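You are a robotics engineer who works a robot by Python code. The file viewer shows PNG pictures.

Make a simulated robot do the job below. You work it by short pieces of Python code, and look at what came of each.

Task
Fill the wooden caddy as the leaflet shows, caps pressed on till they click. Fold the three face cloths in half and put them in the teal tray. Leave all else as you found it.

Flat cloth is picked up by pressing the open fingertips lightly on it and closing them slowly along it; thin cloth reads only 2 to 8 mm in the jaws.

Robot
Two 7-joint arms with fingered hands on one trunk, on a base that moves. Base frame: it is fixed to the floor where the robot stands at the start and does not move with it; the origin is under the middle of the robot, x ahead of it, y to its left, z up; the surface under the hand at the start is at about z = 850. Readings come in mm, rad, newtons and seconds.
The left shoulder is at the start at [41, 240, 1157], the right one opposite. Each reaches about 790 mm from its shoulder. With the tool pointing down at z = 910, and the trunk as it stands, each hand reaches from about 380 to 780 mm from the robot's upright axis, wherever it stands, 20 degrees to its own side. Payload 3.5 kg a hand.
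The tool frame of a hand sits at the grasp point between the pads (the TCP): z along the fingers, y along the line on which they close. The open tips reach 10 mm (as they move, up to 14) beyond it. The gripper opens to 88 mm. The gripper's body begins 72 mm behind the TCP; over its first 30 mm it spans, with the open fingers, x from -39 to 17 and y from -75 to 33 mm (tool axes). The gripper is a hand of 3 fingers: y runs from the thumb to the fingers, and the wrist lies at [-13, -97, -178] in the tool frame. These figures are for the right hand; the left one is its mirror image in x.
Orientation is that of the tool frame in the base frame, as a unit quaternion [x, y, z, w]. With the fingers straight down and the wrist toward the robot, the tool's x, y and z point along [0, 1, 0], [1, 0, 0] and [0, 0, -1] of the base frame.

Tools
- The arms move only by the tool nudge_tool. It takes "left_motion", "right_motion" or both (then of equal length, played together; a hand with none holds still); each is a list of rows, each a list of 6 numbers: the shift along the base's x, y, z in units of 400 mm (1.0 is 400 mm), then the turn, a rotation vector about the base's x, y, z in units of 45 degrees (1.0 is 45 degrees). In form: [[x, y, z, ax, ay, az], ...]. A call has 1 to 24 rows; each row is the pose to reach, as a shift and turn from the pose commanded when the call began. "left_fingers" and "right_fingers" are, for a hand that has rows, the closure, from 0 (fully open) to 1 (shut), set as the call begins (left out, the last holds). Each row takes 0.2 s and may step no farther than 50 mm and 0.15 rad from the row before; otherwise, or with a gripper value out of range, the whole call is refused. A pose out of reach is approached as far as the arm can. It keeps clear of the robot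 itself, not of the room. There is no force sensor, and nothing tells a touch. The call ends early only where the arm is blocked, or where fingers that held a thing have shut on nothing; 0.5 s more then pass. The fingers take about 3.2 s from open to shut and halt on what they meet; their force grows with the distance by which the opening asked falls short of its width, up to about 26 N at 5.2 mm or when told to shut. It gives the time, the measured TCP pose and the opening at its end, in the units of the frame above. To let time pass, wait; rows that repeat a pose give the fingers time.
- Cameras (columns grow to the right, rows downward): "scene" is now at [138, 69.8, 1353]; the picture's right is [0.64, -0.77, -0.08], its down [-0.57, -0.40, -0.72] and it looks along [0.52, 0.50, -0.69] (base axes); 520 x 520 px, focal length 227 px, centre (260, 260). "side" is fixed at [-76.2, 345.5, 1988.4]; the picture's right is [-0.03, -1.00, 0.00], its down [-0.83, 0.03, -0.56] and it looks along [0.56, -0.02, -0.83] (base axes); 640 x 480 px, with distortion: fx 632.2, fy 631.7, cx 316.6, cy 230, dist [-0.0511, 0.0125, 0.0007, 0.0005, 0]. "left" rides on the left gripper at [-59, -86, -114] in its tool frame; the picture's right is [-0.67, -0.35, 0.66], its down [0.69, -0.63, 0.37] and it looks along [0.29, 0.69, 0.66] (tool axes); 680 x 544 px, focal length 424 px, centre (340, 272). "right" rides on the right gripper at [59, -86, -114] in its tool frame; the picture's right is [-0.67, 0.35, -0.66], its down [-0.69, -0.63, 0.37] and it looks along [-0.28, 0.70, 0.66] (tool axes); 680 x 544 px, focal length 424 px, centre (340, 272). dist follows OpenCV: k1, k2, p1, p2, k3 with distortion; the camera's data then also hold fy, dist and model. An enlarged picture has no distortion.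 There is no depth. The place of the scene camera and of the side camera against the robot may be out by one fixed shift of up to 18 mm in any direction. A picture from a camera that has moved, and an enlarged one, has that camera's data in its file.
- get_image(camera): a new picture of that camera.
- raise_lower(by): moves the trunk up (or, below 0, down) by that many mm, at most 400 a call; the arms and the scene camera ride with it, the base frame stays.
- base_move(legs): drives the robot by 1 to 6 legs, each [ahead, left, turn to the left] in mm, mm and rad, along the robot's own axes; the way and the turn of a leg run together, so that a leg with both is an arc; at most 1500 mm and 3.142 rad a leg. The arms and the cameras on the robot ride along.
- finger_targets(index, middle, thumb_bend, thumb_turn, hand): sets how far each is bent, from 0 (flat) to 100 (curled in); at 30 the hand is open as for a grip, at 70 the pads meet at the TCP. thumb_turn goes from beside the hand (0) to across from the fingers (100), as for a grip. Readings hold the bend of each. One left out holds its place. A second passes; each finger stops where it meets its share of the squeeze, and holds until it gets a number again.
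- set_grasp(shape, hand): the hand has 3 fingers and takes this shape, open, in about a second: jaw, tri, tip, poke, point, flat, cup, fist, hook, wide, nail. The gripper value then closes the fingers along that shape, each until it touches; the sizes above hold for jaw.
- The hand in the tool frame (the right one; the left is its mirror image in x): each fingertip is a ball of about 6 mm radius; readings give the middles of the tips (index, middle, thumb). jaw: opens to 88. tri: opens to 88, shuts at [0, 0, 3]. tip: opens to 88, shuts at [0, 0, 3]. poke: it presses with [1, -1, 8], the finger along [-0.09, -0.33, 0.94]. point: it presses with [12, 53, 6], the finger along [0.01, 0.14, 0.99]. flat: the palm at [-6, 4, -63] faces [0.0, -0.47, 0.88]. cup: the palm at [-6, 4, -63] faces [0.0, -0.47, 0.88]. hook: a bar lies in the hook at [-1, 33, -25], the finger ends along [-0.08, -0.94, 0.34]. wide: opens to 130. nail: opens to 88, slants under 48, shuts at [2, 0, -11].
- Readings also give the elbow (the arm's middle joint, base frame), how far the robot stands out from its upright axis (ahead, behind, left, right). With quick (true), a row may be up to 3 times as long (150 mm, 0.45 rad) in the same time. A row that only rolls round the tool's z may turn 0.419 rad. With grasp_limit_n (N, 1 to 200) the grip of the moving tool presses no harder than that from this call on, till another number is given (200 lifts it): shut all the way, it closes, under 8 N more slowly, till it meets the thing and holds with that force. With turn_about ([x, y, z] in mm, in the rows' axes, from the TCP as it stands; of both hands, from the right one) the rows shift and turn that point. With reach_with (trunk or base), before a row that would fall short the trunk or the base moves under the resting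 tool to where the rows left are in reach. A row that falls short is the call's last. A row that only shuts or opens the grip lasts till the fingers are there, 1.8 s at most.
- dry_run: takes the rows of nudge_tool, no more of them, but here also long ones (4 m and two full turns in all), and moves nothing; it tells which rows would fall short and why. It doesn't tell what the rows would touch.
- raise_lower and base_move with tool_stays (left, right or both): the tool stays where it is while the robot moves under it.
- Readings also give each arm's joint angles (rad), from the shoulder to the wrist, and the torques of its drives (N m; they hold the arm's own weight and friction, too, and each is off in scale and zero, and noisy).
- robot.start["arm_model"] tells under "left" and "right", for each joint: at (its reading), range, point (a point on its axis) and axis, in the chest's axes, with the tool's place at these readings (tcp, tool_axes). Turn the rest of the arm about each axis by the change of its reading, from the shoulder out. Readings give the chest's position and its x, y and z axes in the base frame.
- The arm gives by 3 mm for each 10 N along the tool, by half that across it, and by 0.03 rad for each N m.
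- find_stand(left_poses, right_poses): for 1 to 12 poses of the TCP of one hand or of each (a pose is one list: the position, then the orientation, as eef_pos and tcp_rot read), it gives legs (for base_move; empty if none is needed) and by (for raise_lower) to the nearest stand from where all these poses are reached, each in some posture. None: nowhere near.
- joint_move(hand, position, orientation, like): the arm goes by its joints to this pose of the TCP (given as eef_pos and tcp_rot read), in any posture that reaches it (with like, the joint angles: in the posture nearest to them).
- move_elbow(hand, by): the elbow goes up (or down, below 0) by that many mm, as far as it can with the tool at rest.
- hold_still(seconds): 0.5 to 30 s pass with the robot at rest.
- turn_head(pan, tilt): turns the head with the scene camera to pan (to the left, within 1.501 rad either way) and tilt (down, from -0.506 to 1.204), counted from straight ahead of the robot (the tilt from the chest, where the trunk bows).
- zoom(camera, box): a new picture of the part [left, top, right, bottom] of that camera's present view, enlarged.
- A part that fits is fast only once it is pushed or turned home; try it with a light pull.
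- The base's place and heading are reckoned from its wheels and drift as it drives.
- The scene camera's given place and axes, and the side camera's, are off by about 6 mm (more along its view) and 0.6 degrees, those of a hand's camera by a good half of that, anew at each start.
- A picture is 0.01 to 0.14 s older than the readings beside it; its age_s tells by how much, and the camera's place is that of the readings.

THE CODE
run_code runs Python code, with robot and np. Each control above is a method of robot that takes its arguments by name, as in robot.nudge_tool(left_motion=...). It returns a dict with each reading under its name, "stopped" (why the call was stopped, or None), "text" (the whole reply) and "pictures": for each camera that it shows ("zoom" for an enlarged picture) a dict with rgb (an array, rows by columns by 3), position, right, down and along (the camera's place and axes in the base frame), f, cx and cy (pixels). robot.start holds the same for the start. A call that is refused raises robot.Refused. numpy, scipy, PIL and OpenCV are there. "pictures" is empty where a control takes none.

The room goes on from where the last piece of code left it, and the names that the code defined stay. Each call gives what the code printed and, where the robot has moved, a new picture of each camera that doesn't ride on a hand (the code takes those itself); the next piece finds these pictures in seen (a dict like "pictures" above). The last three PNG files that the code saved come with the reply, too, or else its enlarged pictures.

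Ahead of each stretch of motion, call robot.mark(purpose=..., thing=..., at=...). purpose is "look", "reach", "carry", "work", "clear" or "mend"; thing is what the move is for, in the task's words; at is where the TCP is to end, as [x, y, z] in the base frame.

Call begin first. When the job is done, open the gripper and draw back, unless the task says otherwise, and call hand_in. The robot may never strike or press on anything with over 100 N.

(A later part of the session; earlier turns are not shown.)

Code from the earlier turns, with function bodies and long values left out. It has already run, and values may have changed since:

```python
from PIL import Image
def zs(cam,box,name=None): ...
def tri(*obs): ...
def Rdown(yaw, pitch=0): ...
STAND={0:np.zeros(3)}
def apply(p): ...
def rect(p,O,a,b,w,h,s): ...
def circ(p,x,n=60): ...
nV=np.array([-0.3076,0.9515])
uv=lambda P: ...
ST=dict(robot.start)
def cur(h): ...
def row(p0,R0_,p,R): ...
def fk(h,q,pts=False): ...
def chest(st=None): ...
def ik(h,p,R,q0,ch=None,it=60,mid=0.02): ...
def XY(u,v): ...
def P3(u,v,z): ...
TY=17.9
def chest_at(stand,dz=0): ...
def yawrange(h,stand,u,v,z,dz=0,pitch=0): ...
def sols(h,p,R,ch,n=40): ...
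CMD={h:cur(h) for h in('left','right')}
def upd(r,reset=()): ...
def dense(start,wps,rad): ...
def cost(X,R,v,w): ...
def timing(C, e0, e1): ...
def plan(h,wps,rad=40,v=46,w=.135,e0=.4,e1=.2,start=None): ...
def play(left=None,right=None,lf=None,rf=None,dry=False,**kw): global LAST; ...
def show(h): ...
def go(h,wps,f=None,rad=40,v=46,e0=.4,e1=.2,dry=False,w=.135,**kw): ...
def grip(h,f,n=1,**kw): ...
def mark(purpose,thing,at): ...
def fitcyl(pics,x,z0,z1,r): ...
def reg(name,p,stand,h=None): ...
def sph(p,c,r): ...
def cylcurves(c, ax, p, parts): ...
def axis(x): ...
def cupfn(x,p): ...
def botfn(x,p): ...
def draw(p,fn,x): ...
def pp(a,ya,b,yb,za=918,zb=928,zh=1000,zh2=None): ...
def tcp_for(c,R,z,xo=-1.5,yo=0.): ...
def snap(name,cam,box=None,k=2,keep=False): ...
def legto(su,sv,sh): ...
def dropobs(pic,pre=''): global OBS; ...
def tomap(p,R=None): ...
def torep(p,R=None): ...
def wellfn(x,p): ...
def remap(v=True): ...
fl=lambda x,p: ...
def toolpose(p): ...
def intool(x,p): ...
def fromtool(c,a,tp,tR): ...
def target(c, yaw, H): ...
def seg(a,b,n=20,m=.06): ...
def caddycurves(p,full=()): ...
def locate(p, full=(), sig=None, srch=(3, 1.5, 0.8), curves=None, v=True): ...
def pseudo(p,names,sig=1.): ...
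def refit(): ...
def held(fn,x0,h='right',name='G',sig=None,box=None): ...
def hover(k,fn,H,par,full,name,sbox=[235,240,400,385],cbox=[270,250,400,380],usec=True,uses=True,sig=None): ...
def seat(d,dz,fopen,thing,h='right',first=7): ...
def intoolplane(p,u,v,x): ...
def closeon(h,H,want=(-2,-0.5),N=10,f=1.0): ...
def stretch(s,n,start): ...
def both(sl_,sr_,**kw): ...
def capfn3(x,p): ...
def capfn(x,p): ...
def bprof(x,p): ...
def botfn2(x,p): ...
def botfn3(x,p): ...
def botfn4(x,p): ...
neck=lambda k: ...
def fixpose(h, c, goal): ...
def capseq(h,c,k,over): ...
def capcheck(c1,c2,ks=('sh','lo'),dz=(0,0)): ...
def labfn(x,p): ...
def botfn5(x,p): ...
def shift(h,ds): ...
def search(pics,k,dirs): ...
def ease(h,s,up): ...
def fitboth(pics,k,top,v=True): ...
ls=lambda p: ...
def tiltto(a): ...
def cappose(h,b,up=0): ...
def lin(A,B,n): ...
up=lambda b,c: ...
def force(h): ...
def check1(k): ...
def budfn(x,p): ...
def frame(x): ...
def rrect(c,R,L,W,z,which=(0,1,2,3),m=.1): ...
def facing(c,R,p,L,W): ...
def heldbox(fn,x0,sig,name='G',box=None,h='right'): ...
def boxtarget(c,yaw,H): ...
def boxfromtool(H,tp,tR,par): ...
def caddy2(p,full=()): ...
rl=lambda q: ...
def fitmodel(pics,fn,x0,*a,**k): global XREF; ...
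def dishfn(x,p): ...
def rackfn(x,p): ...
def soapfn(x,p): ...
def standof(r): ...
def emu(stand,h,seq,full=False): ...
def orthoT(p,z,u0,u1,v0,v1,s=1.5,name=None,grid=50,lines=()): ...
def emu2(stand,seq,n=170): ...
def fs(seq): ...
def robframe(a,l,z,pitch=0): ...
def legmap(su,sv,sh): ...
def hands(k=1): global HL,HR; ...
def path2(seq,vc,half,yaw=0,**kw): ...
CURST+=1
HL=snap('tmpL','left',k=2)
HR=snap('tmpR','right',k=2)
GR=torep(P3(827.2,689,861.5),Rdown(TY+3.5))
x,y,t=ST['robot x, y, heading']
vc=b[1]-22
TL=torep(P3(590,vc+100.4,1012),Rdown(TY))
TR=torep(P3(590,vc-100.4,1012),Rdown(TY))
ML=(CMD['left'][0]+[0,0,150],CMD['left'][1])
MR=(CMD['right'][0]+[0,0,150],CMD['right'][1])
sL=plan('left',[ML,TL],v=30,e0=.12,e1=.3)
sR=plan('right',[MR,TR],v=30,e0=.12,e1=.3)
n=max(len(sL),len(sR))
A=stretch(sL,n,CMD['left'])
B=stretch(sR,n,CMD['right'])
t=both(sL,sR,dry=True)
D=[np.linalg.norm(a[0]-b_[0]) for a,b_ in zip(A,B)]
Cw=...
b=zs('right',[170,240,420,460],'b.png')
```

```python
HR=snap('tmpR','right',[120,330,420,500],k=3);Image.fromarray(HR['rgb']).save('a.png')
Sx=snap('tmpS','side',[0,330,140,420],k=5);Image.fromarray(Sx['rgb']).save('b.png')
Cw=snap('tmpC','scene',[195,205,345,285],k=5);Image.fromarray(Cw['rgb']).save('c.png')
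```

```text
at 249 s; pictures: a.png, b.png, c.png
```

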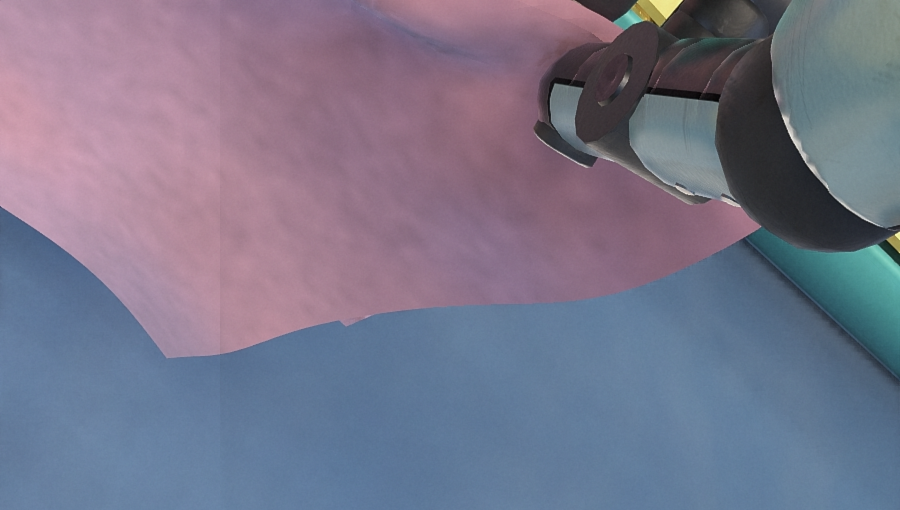

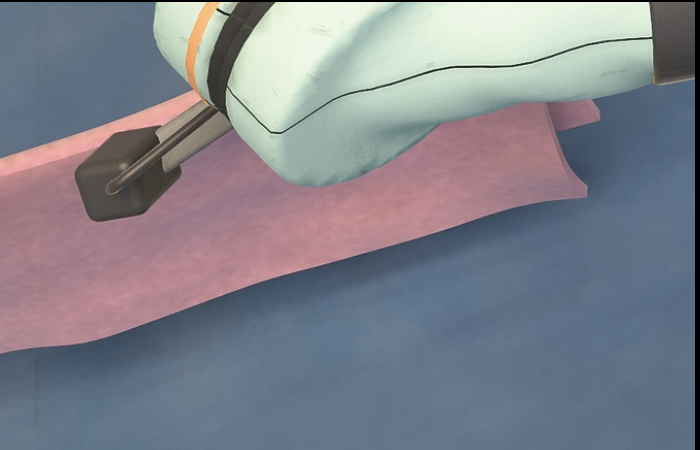

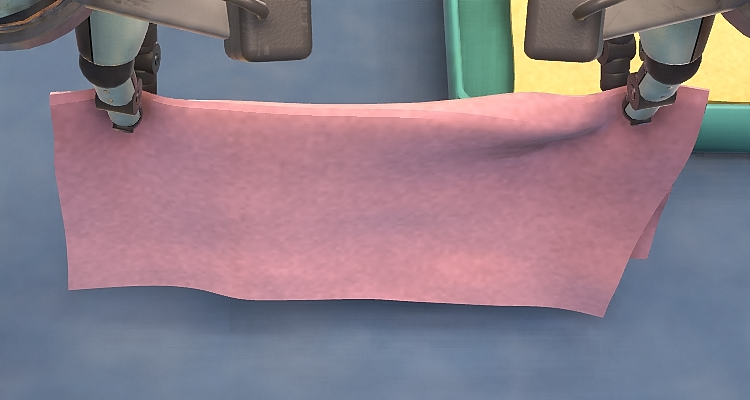

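```python
for n,a_,b_,c_ in(('near',(HR,167,357),(Cw,604,317),(Sx,587,197)),('far',(HR,347,326),(Cw,648,258),(Sx,600,119))):
    for pr in((a_,b_),(a_,c_)):
        X,e=tri(*pr)[:2];print(n,uv(X),X[2],e,'dist to pinch',np.linalg.norm(X-tomap(cur('right')[0])))
```

```text
near [572.2 552. ] 880.8180591478099 [2.5, 2.5] dist to pinch 132.73648960926252
near [570.3 550.8] 883.2591868068814 [1.4, 1.4] dist to pinch 130.67898641130478
far [581.4 538.9] 917.8831413093955 [2.2, 2.2] dist to pinch 96.88324562195382
far [582.3 535.8] 915.2827393327655 [0.7, 0.7] dist to pinch 100.0253773622527
at 249 s; pictures: none, as the robot has not moved
```

```python
HL=snap('tmpL','left',[280,200,680,520],k=2);Image.fromarray(HL['rgb']).save('a.png')
HR2=snap('tmpR','right',[0,60,420,480],k=2);Image.fromarray(HR2['rgb']).save('b.png')
c=zs('scene',[195,205,255,275],'c.png')
```

```text
at 249 s; pictures: a.png, b.png, c.png
```

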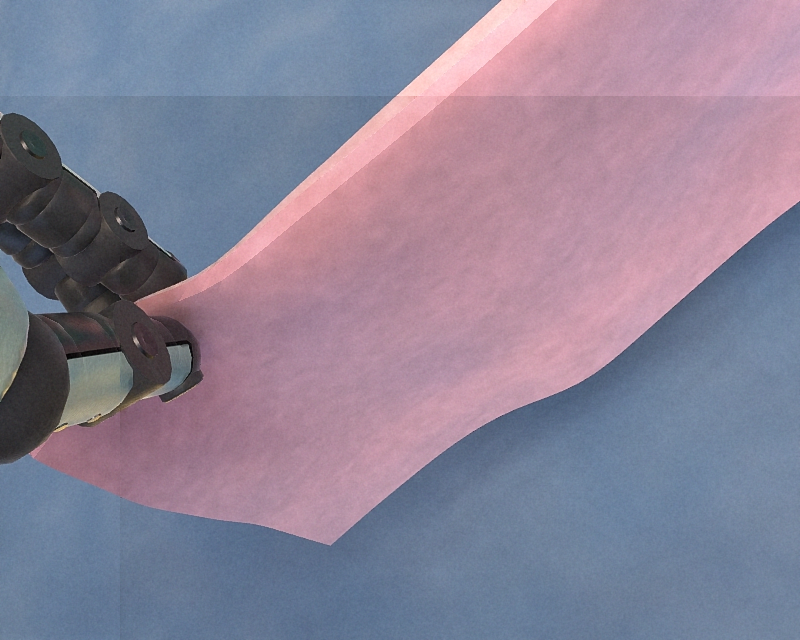

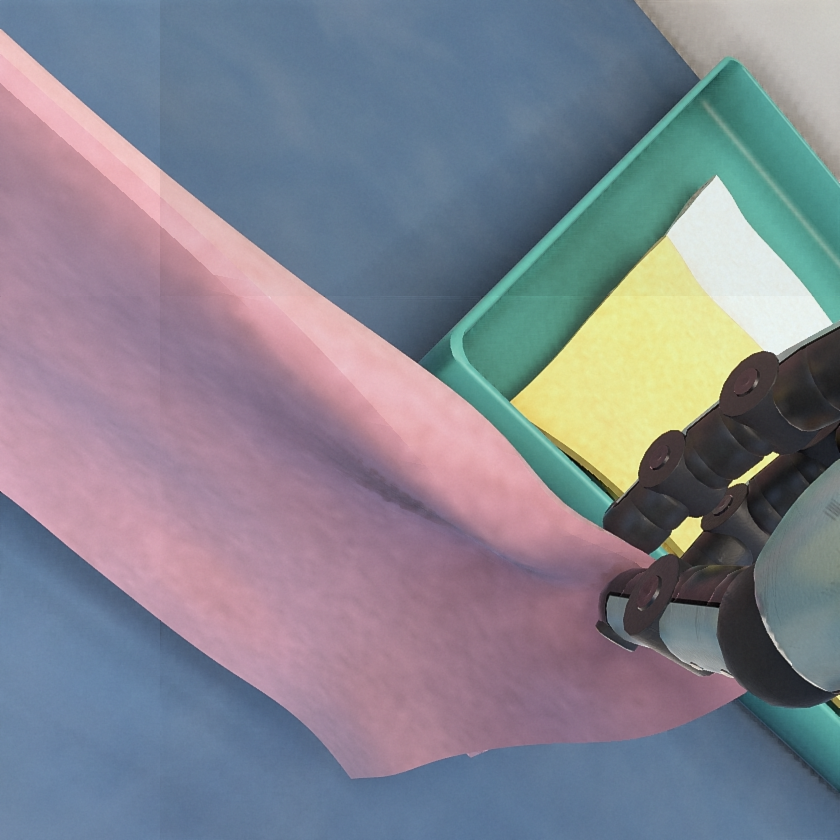

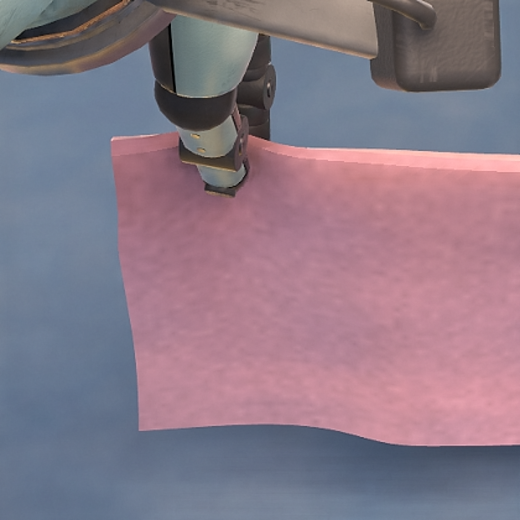

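```python
for n,a_,b_ in(('nearL',(HL,331,545),(Cw,69,290)),('creaseL',(HL,32,456),(Cw,50,93))):
    X,e=tri(a_,b_)[:2];print(n,uv(X),X[2],e,'dist to pinch',np.linalg.norm(X-tomap(cur('left')[0])))
X,e=tri((HL,331,545),(HR2,0,0))[:2] if 0 else (0,0)
b=zs('right',[0,0,680,544],'a.png')
```

```text
nearL [580.7 808. ] 885.8160706510878 [2.7, 2.7] dist to pinch 135.57706897709505
creaseL [584.3 792.5] 1015.870311440803 [3.7, 3.7] dist to pinch 33.41019983390442
at 249 s; pictures: a.png
```

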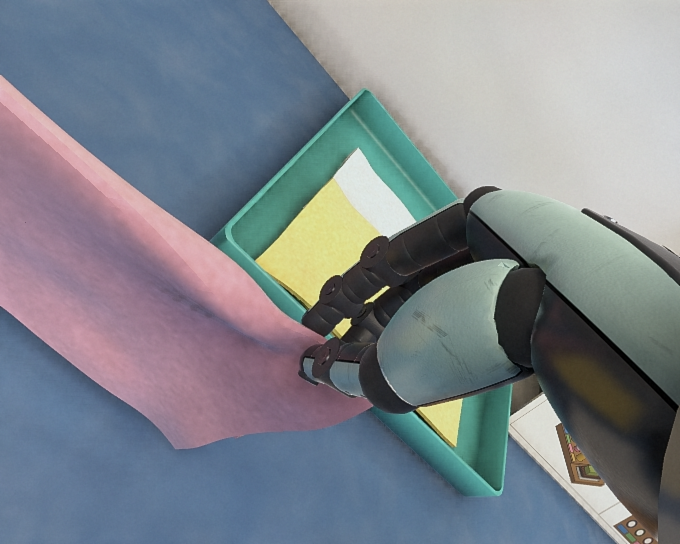

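```python
sL,sR=path2([(590,1000),(625,958),(680,908),(715,880),(724,871)],780,100.3,v=26,e0=.3,e1=.2,rad=30)
print(len(sL),len(sR));t=both(sL,sR,dry=True);print(t)
n=max(len(sL),len(sR));A=stretch(sL,n,CMD['left']);B=stretch(sR,n,CMD['right']);D=[np.linalg.norm(a[0]-b_[0]) for a,b_ in zip(A,B)];print(min(D),max(D))
if 'every row is in reach' in t and max(D)<202.5:
    mark('mend','pink face cloth',sR[-1][0]);both(sL,sR)
    hands()
    Cw=snap('tmpC','scene',[150,180,310,310],k=4);orthoT(Cw,858,500,800,600,960,2.5,'c.png')
```

```text
15 15
every row is in reach
left fingertips at the last pose, as now bent (base frame): [[414.0, 1046.0, 868.0], [411.0, 1058.0, 868.0], [400.0, 1048.0, 868.0]]
right fingertips at the last pose, as now bent (base frame): [[477.0, 872.0, 868.0], [482.0, 856.0, 868.0], [467.0, 860.0, 869.0]]
200.59699198044729 200.79205608701758
left t 252.8 pos [ 410.6 1052.1  871. ] err [-0.1 -0.9  0. ] rot err [0.  0.  0.1] w 0.0 q [0.981, 0.876, -0.874, 1.705, 1.087, -1.464, 1.405] elbow [58.0, 1169.0, 1047.0] tips [[-5.1, 0.7, 3.1], [6.4, 1.9, 3.5], [0.3, -10.5, 2.4]]
right t 252.8 pos [473.1 861.2 870.6] err [ 0.4 -1.  -0.4] rot err [ 0.2  0.  -0.2] w 1.0 q [1.241, 0.421, -1.075, 1.438, 1.047, -1.648, 1.719] elbow [331.0, 534.0, 1048.0] tips [[8.6, 6.6, 3.1], [-8.0, 7.1, 3.9], [1.9, -6.2, 2.5]]
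at 253 s; pictures: scene, side, a.png, b.png, c.png
```

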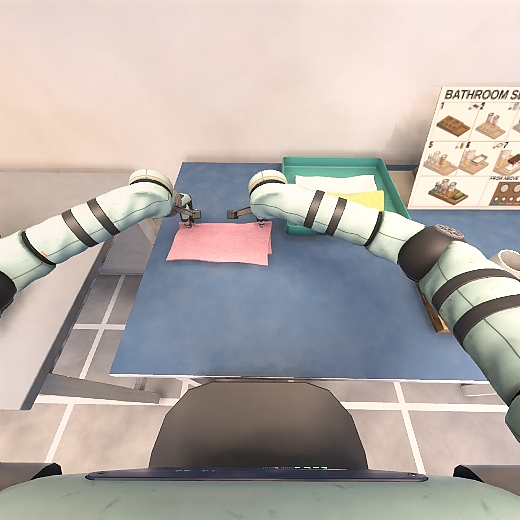

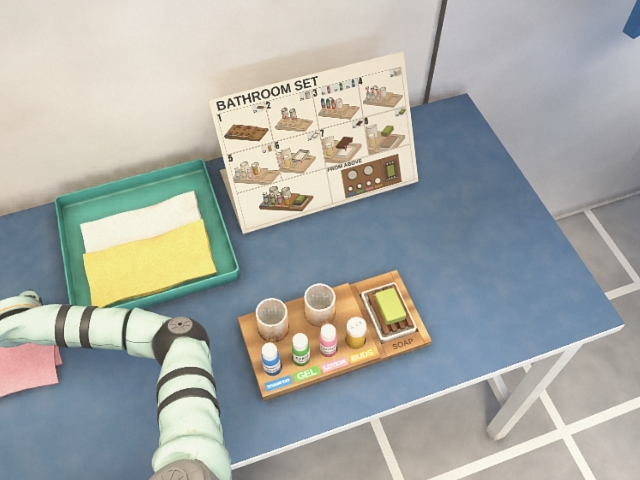

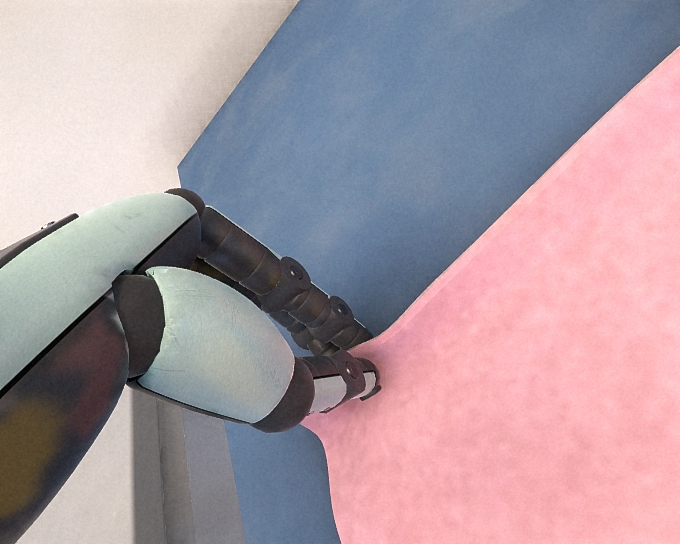

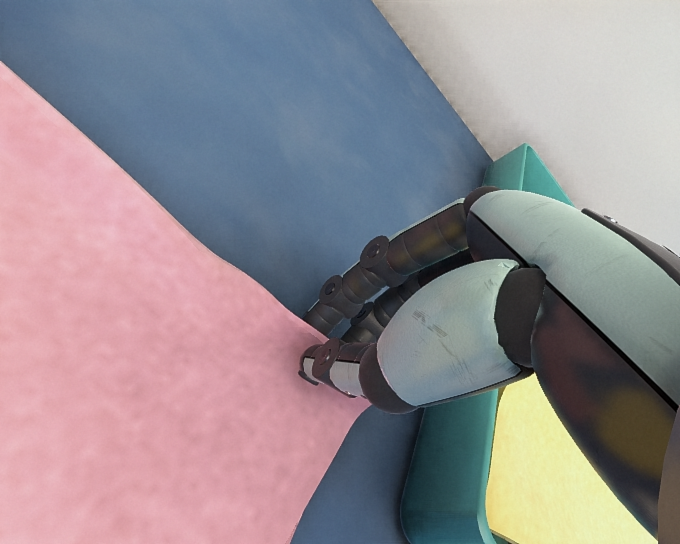

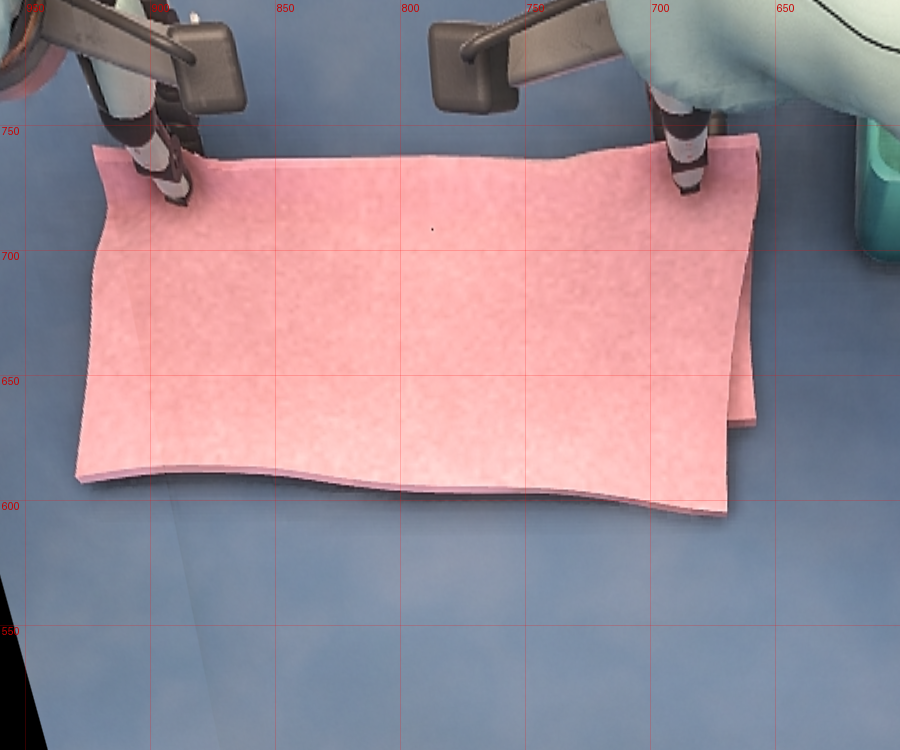

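```python
T=torep(P3(690,680,935),Rdown(TY))
mark('mend','pink face cloth',T[0])
grip('right',.6)
go('right',[(CMD['right'][0]+[0,0,45],CMD['right'][1]),T],v=35)
HR=snap('tmpR','right',k=2);Image.fromarray(HR['rgb']).save('a.png')
HL=snap('tmpL','left',k=1);Image.fromarray(HL['rgb']).save('b.png')
Cw=snap('tmpC','scene',[150,180,310,310],k=4);orthoT(Cw,858,500,800,600,960,2.5,'c.png')
```

```text
right t 253.9 pos [473.4 860.9 870.9] err [ 0.7 -1.3 -0.1] rot err [ 0.2  0.  -0.2] w 35.0 q [1.241, 0.422, -1.075, 1.438, 1.047, -1.648, 1.717] elbow [331.0, 534.0, 1048.0] tips [[4.9, 22.3, 2.6], [-9.9, 24.6, 3.9], [-0.1, -24.8, 1.7]]
right t 255.3 pos [440.8 850.4 934.7] err [ 0.5 -1.6 -0.3] rot err [ 0.3 -0.  -0.2] w 35.2 q [1.29, 0.485, -1.011, 1.662, 1.239, -1.922, 1.888] elbow [341.0, 523.0, 1070.0] tips [[4.9, 22.3, 2.6], [-9.9, 24.6, 3.9], [-0.1, -24.8, 1.7]]
at 255 s; pictures: scene, side, a.png, b.png, c.png
```

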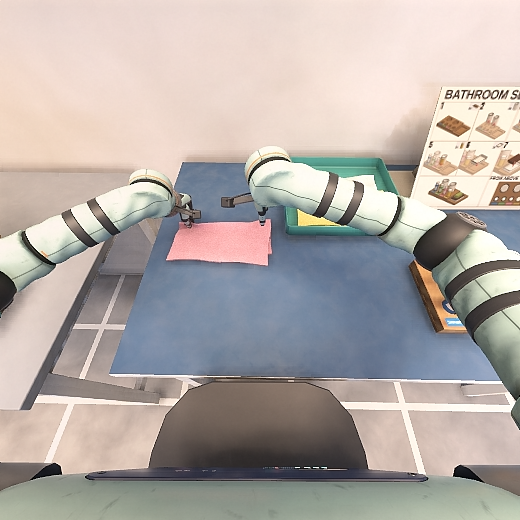

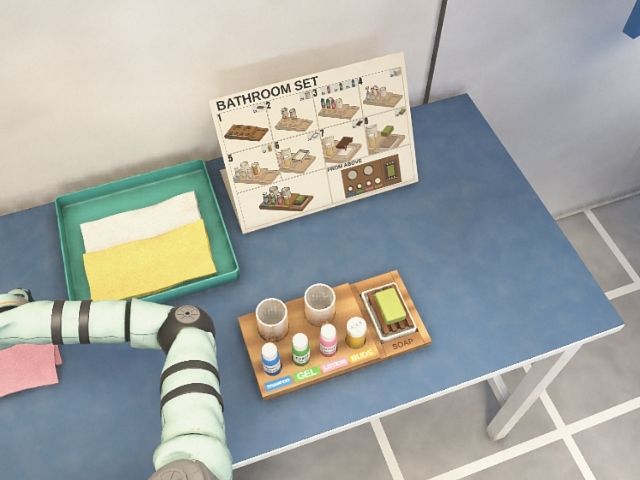

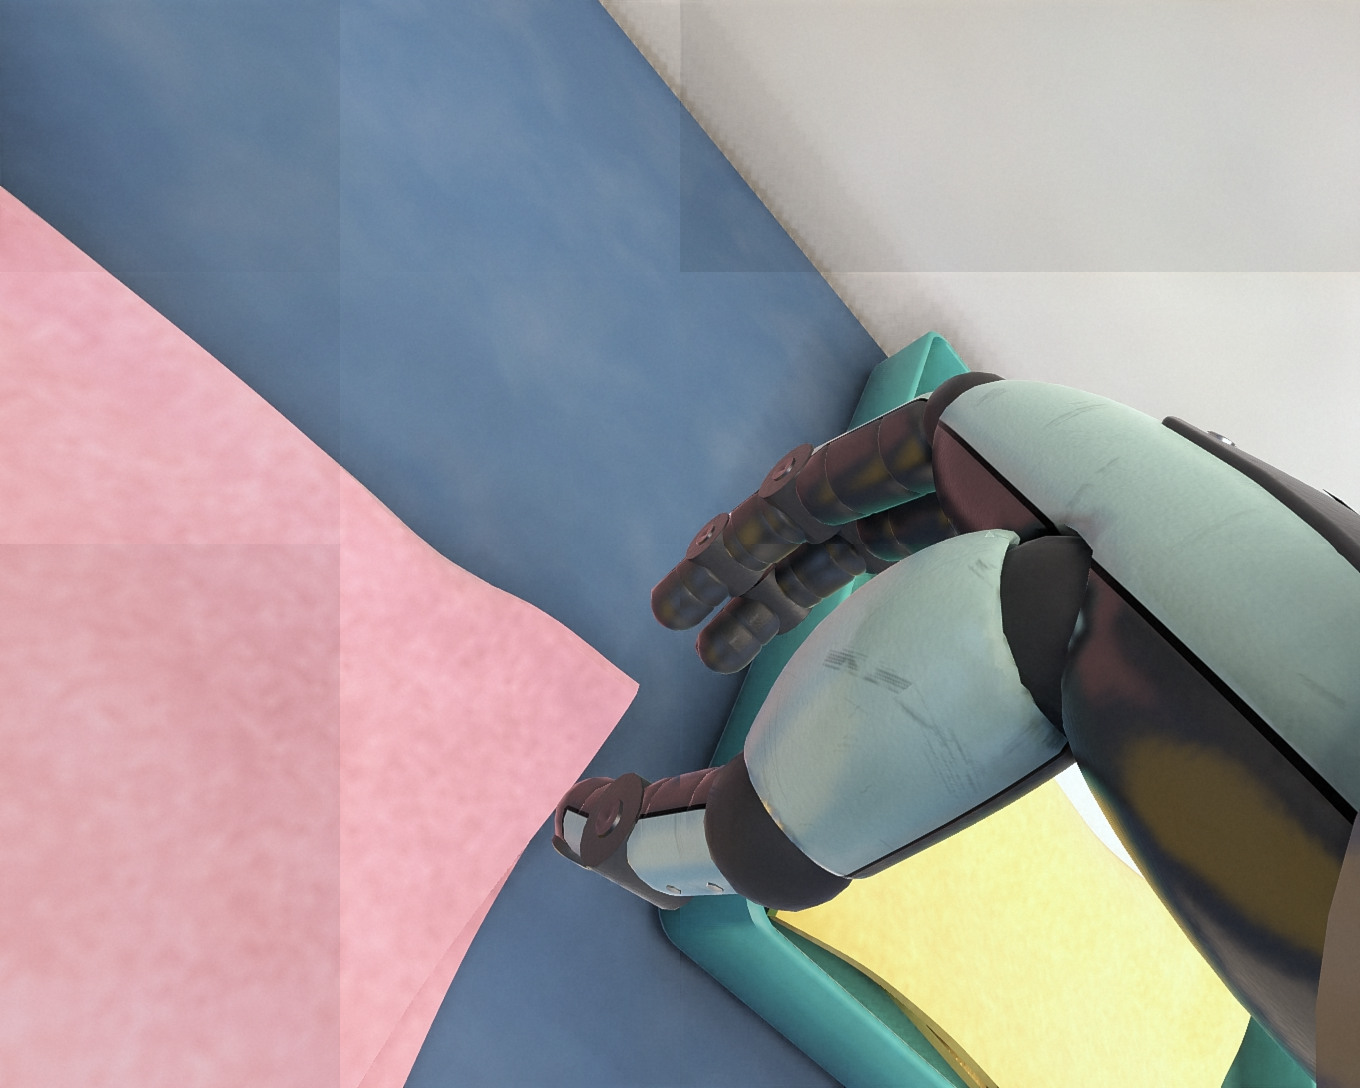

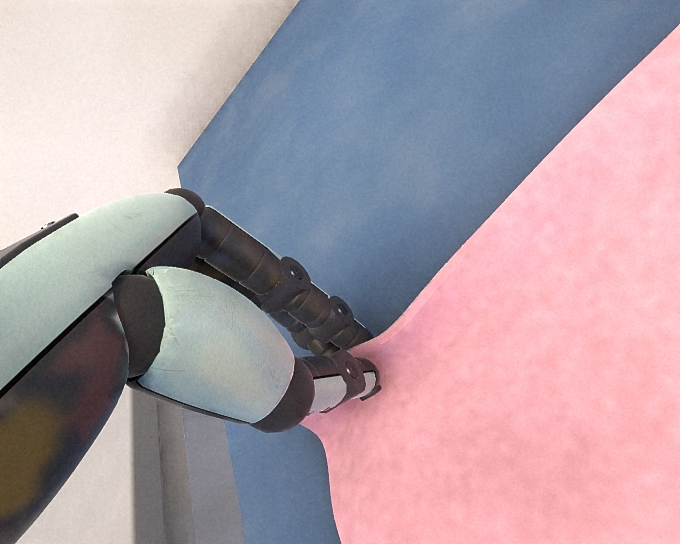

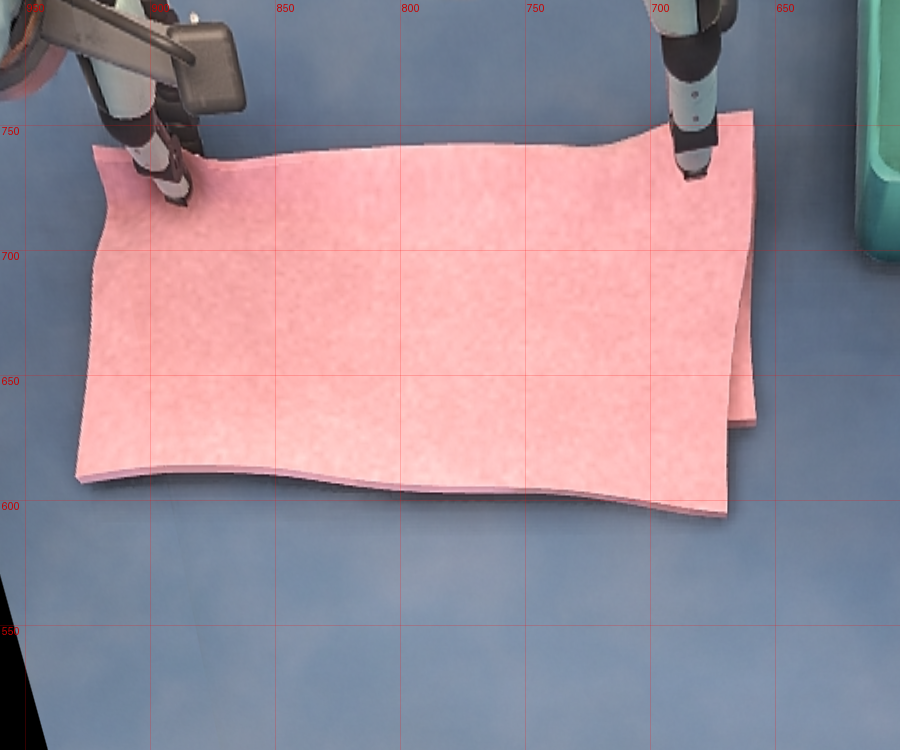

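```python
T=torep(P3(610,704,905),Rdown(TY+88))
s=plan('right',[T],v=40);t=play(right=s+[(T[0]+[0,0,-43],T[1]),torep(P3(660,710,960),Rdown(TY+88)),torep(P3(690,706,965),Rdown(TY+90)),torep(P3(647,706,872),Rdown(TY+95))],dry=True);print(len(s),t)
if 'every row is in reach' in t:
    mark('mend','pink face cloth',T[0]);go('right',[T],f=.54,v=40)
    HR=snap('tmpR','right',k=2);Image.fromarray(HR['rgb']).save('a.png');orthoT(HR,856,540,800,620,920,3,'b.png',grid=20)
```

```text
14 every row is in reach
right fingertips at the last pose, as now bent (base frame): [[378.0, 881.0, 869.0], [391.0, 888.0, 869.0], [401.0, 839.0, 870.0]]
right t 258.5 pos [356.9 848.8 905.4] err [ 0.1 -1.3  0.4] rot err [ 0.2  0.1 -0.1] w 39.4 q [1.161, 0.586, -0.935, 1.646, 1.803, -1.351, -0.037] elbow [336.0, 478.0, 1047.0] tips [[4.8, 26.2, 2.7], [-9.4, 26.1, 2.7], [-0.2, -26.3, 2.2]]
at 258 s; pictures: scene, side, a.png, b.png
```

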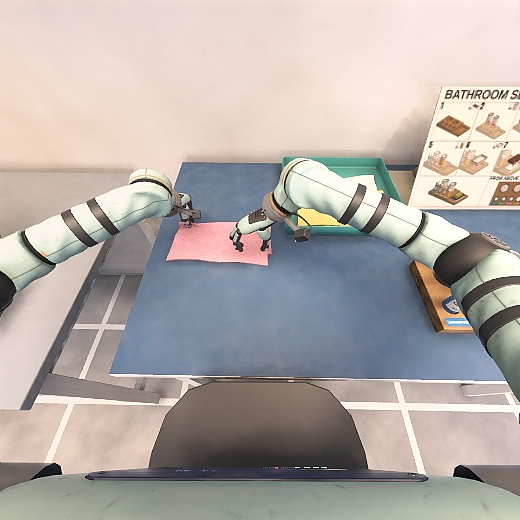

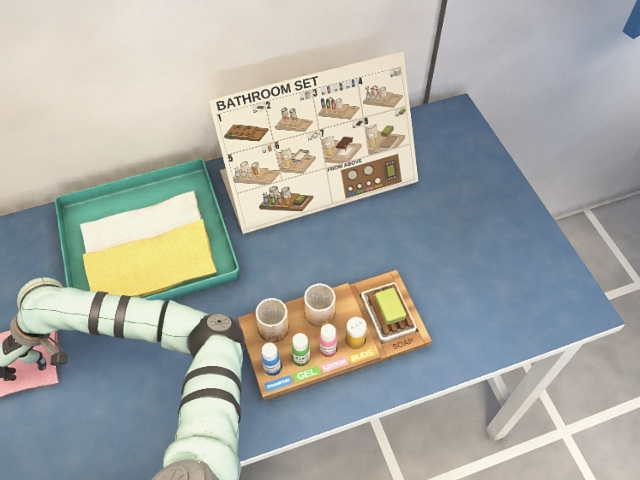

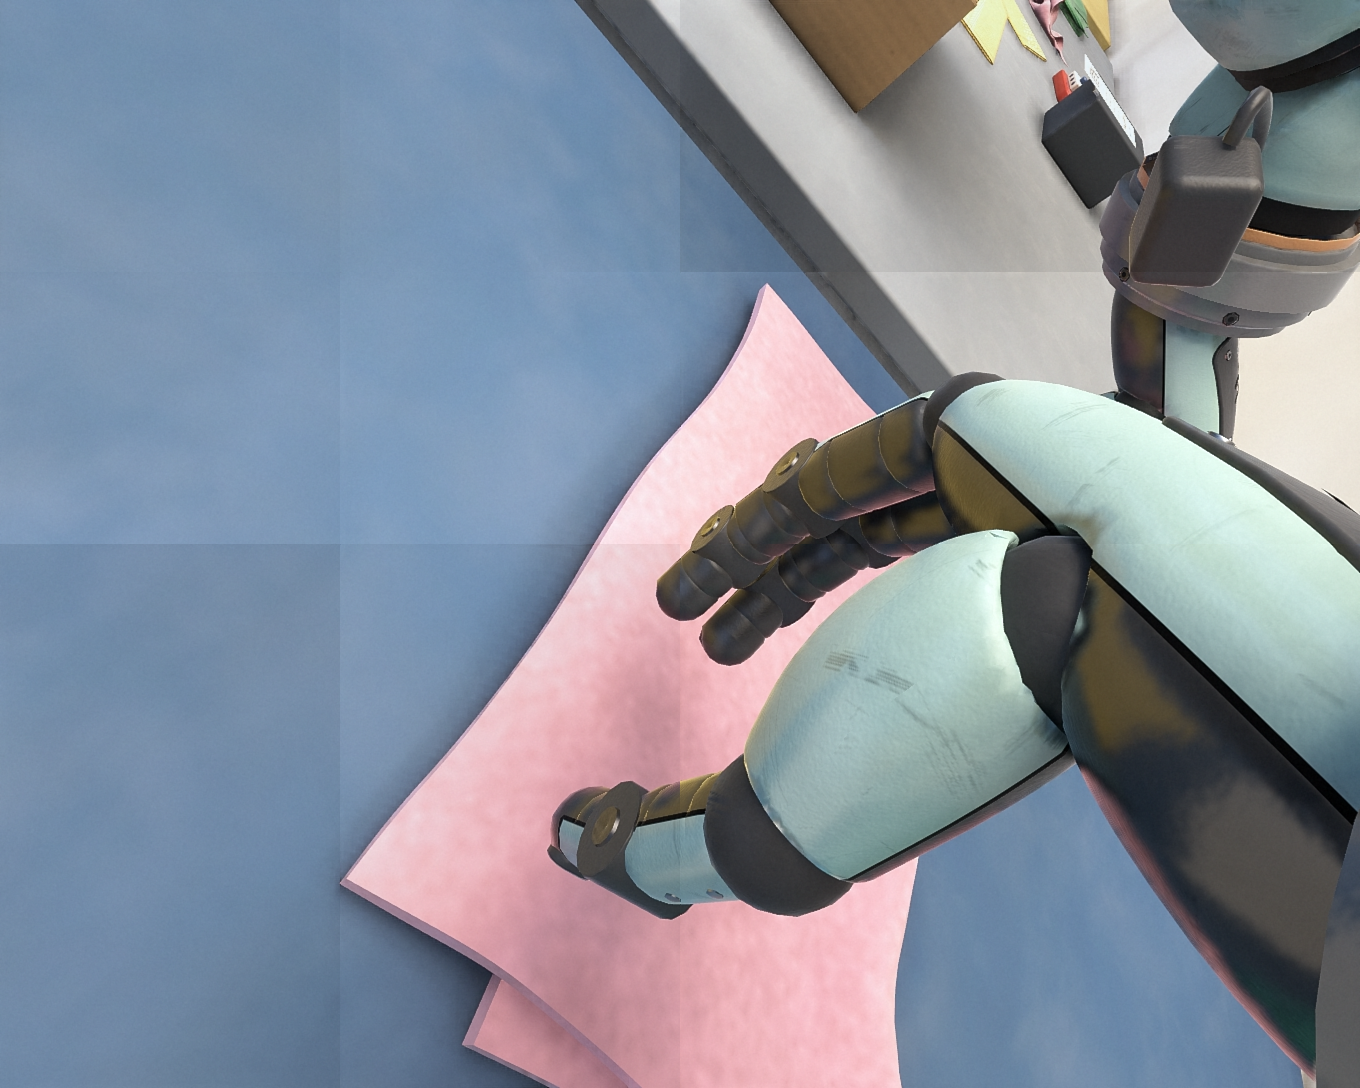

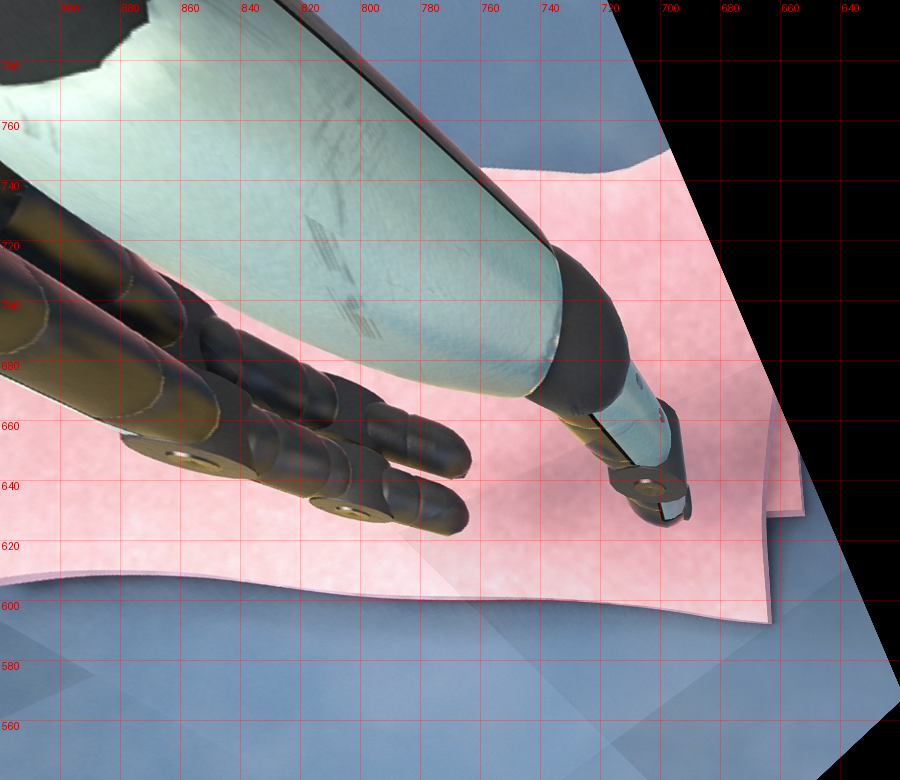

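```python
G=torep(P3(611,707,860.7),Rdown(TY+88))
mark('mend','pink face cloth',G[0])
go('right',[G],v=22,e1=.08)
d=np.r_[nV,0]
seq=shift('right',[d*k for k in (1,3,5,7,9,11,12,12,12,12)])
play(right=seq,rf=1,grasp_limit_n=20);show('right');show('left')
HR=snap('tmpR','right',k=1);Image.fromarray(HR['rgb']).save('a.png');b=zs('right',[200,250,420,470],'b.png')
Cw=snap('tmpC','scene',[150,180,310,310],k=4);orthoT(Cw,858,500,800,600,960,2.5,'c.png')
```

```text
right t 259.7 pos [356.9 852.  863.7] err [ 0.1 -1.2  3. ] rot err [ 0.5  0.1 -0.1] w 39.8 q [1.091, 0.539, -0.955, 1.583, 1.728, -1.292, -0.124] elbow [325.0, 482.0, 1023.0] tips [[4.8, 26.2, 2.7], [-9.4, 26.1, 2.7], [-0.2, -26.6, 2.0]]
right t 262.2 pos [352.6 864.1 863.1] err [-0.5 -0.5  2.4] rot err [ 0.2  0.1 -0.1] w 7.8 q [1.107, 0.508, -0.965, 1.559, 1.716, -1.288, -0.112] elbow [325.0, 492.0, 1023.0] tips [[6.3, 5.2, 3.6], [-9.7, 9.3, 1.5], [-0.3, -5.1, 0.3]]
left t 262.2 pos [ 410.1 1052.7  871.6] err [-0.6 -0.3  0.6] rot err [ 0.1 -0.1  0.1] w 0.0 q [0.983, 0.878, -0.874, 1.703, 1.087, -1.463, 1.403] elbow [58.0, 1169.0, 1047.0] tips [[-5.1, 0.7, 3.1], [6.4, 1.9, 3.5], [0.3, -10.5, 2.4]]
at 262 s; pictures: scene, side, a.png, b.png, c.png
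```

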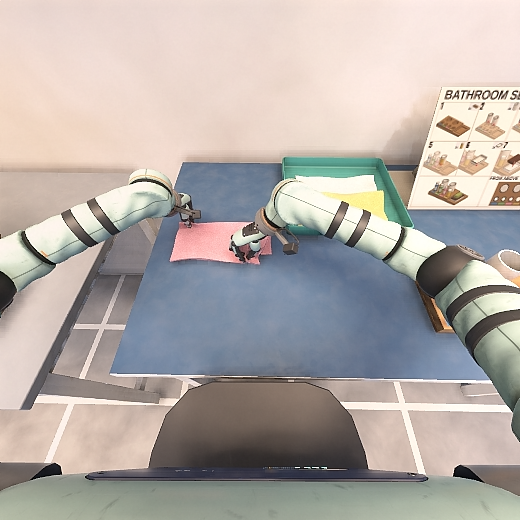

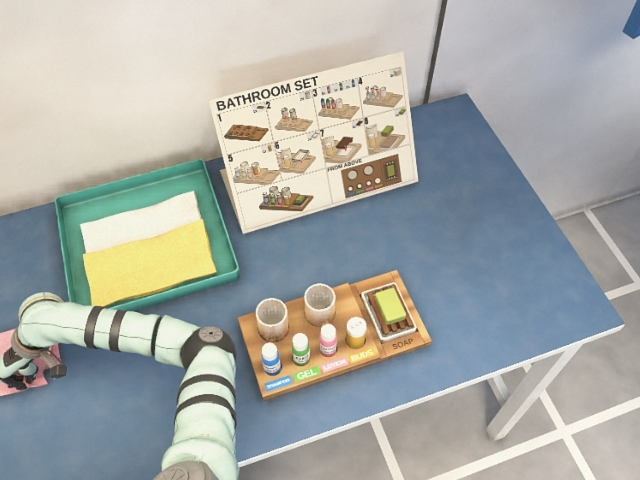

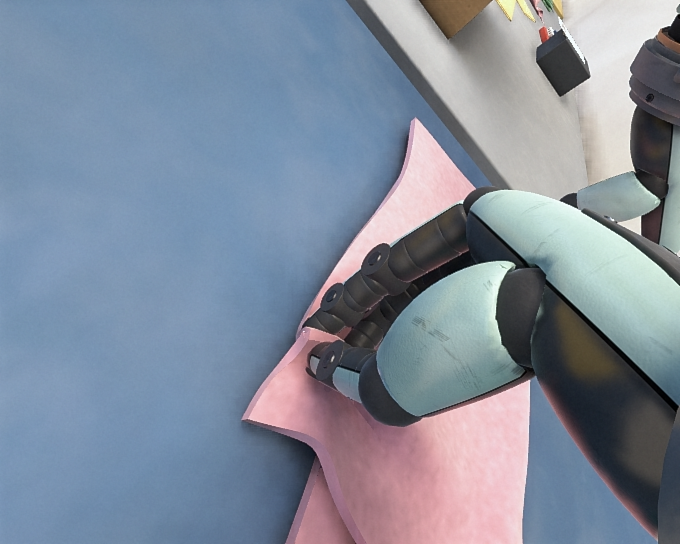

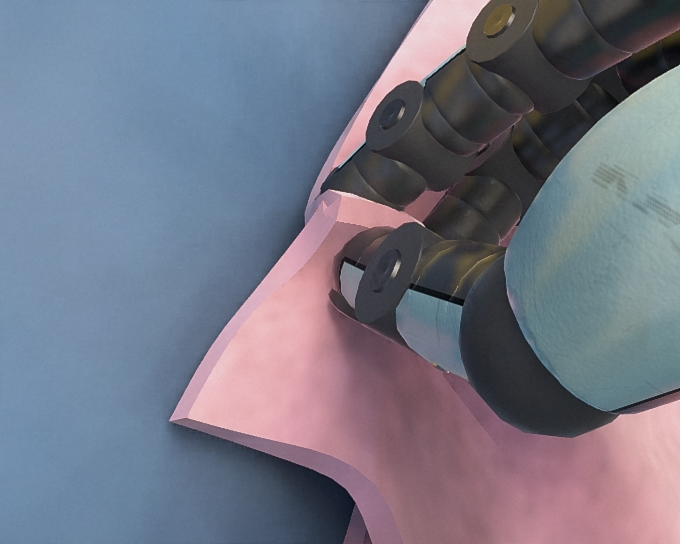

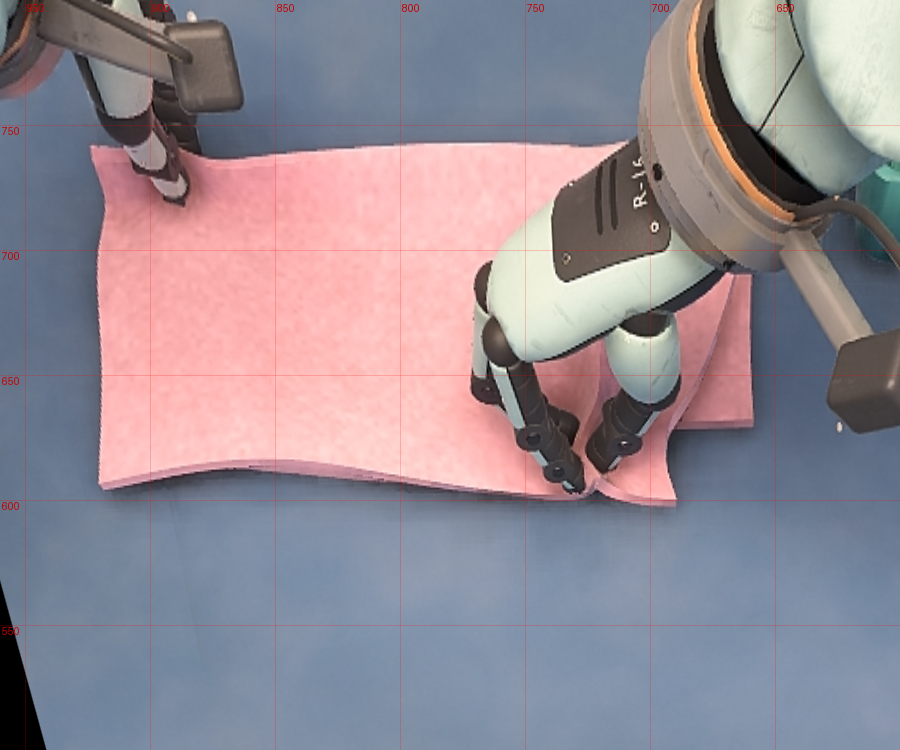

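```python
W=[torep(P3(*q[:3]),Rdown(TY+q[3])) for q in ((618,718,912,88),(655,712,953,89),(688,708,958,90),(670,704,920,91),(647,701,884,92),(644,701,875,92))]
s=plan('right',W,v=22,rad=25,e0=.2,e1=.2);t=play(right=s,dry=True);print(len(s),t)
print([round(float(np.linalg.norm(a[0]-CMD['left'][0]))) for a in s])
if 'every row is in reach' in t:
    mark('mend','pink face cloth',W[-1][0]);play(right=s);show('right');show('left')
    HR=snap('tmpR','right',k=1);Image.fromarray(HR['rgb']).save('a.png');HL=snap('tmpL','left',k=1);Image.fromarray(HL['rgb']).save('b.png')
    Cw=snap('tmpC','scene',[150,180,310,310],k=4);orthoT(Cw,858,500,800,600,960,2.5,'c.png')
```

```text
14 every row is in reach
right fingertips at the last pose, as now bent (base frame): [[382.0, 859.0, 872.0], [396.0, 868.0, 874.0], [392.0, 852.0, 875.0]]
[197, 196, 196, 197, 197, 197, 198, 195, 192, 191, 192, 195, 196, 196]
right t 265.5 pos [390.6 856.5 875.1] err [ 0.5 -1.2  0.1] rot err [-0.1  0.3 -0.1] w 2.9 q [1.154, 0.501, -0.916, 1.405, 1.876, -1.375, -0.293] elbow [331.0, 500.0, 1037.0] tips [[5.5, 3.2, 3.6], [-9.1, 6.9, 1.1], [-1.4, -6.0, 0.7]]
left t 265.5 pos [ 410.7 1052.3  871.4] err [ 0.  -0.7  0.4] rot err [0.  0.  0.1] w 0.0 q [0.981, 0.878, -0.874, 1.705, 1.087, -1.464, 1.405] elbow [58.0, 1169.0, 1047.0] tips [[-5.1, 0.7, 3.1], [6.4, 1.9, 3.5], [0.3, -10.5, 2.4]]
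at 266 s; pictures: scene, side, a.png, b.png, c.png
```

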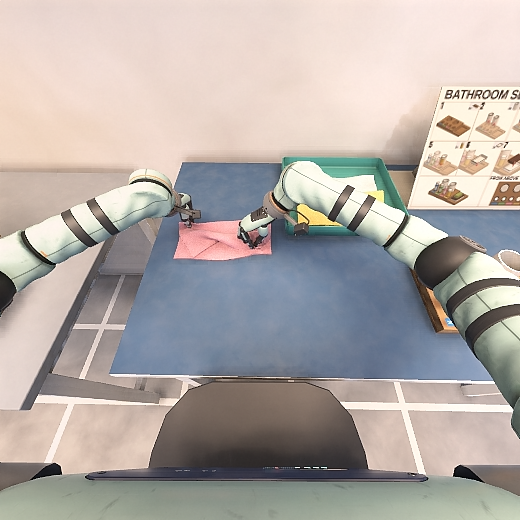

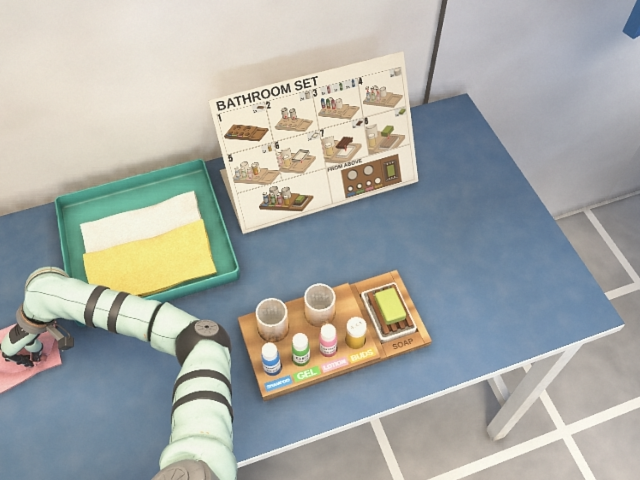

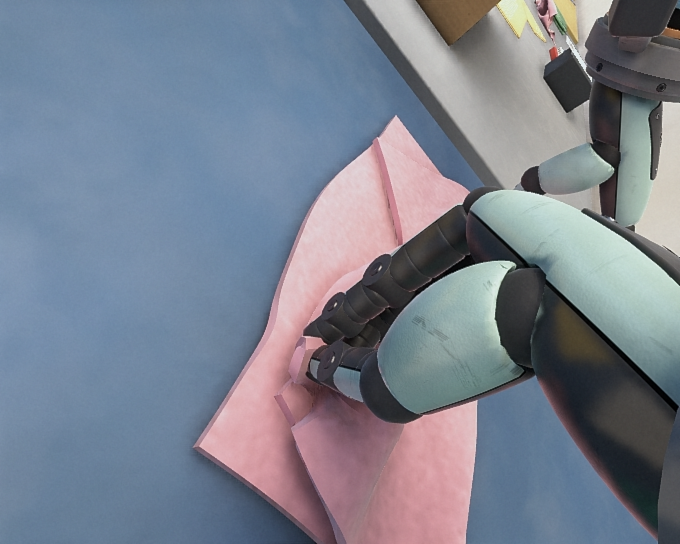

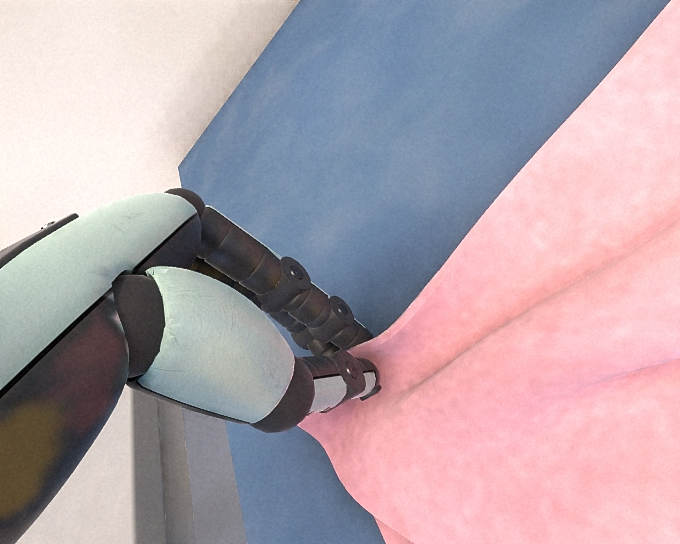

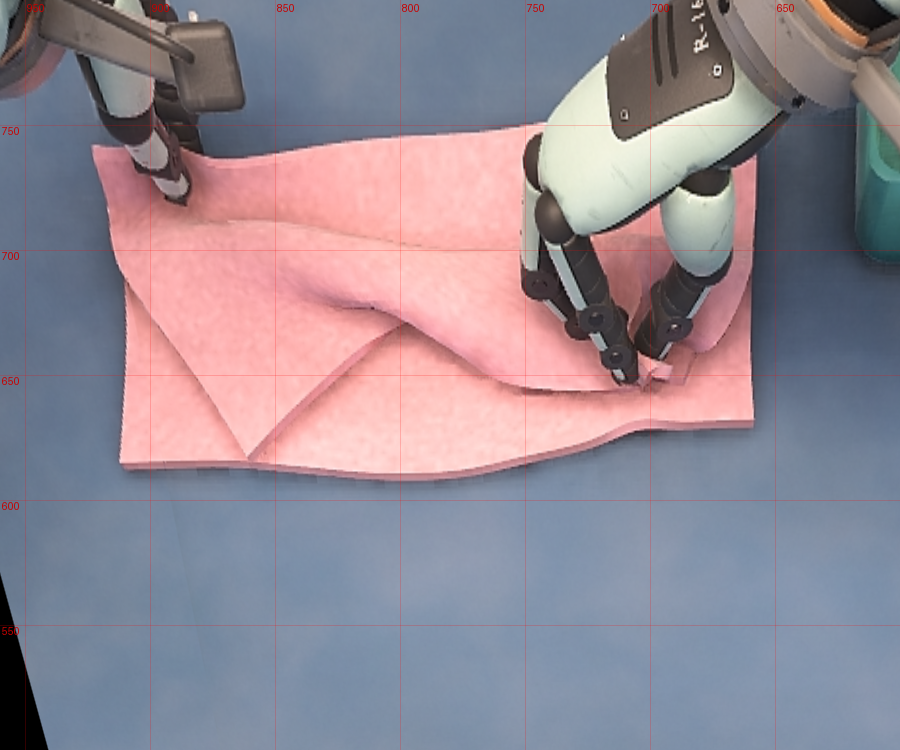

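```python
HR=snap('tmpR','right',[150,330,560,544],k=3);Image.fromarray(HR['rgb']).save('a.png')
orthoT(HR,868,600,820,620,800,4,'b.png',grid=20)
c=zs('side',[0,290,110,400],'c.png')
```

```text
at 266 s; pictures: a.png, b.png, c.png
```

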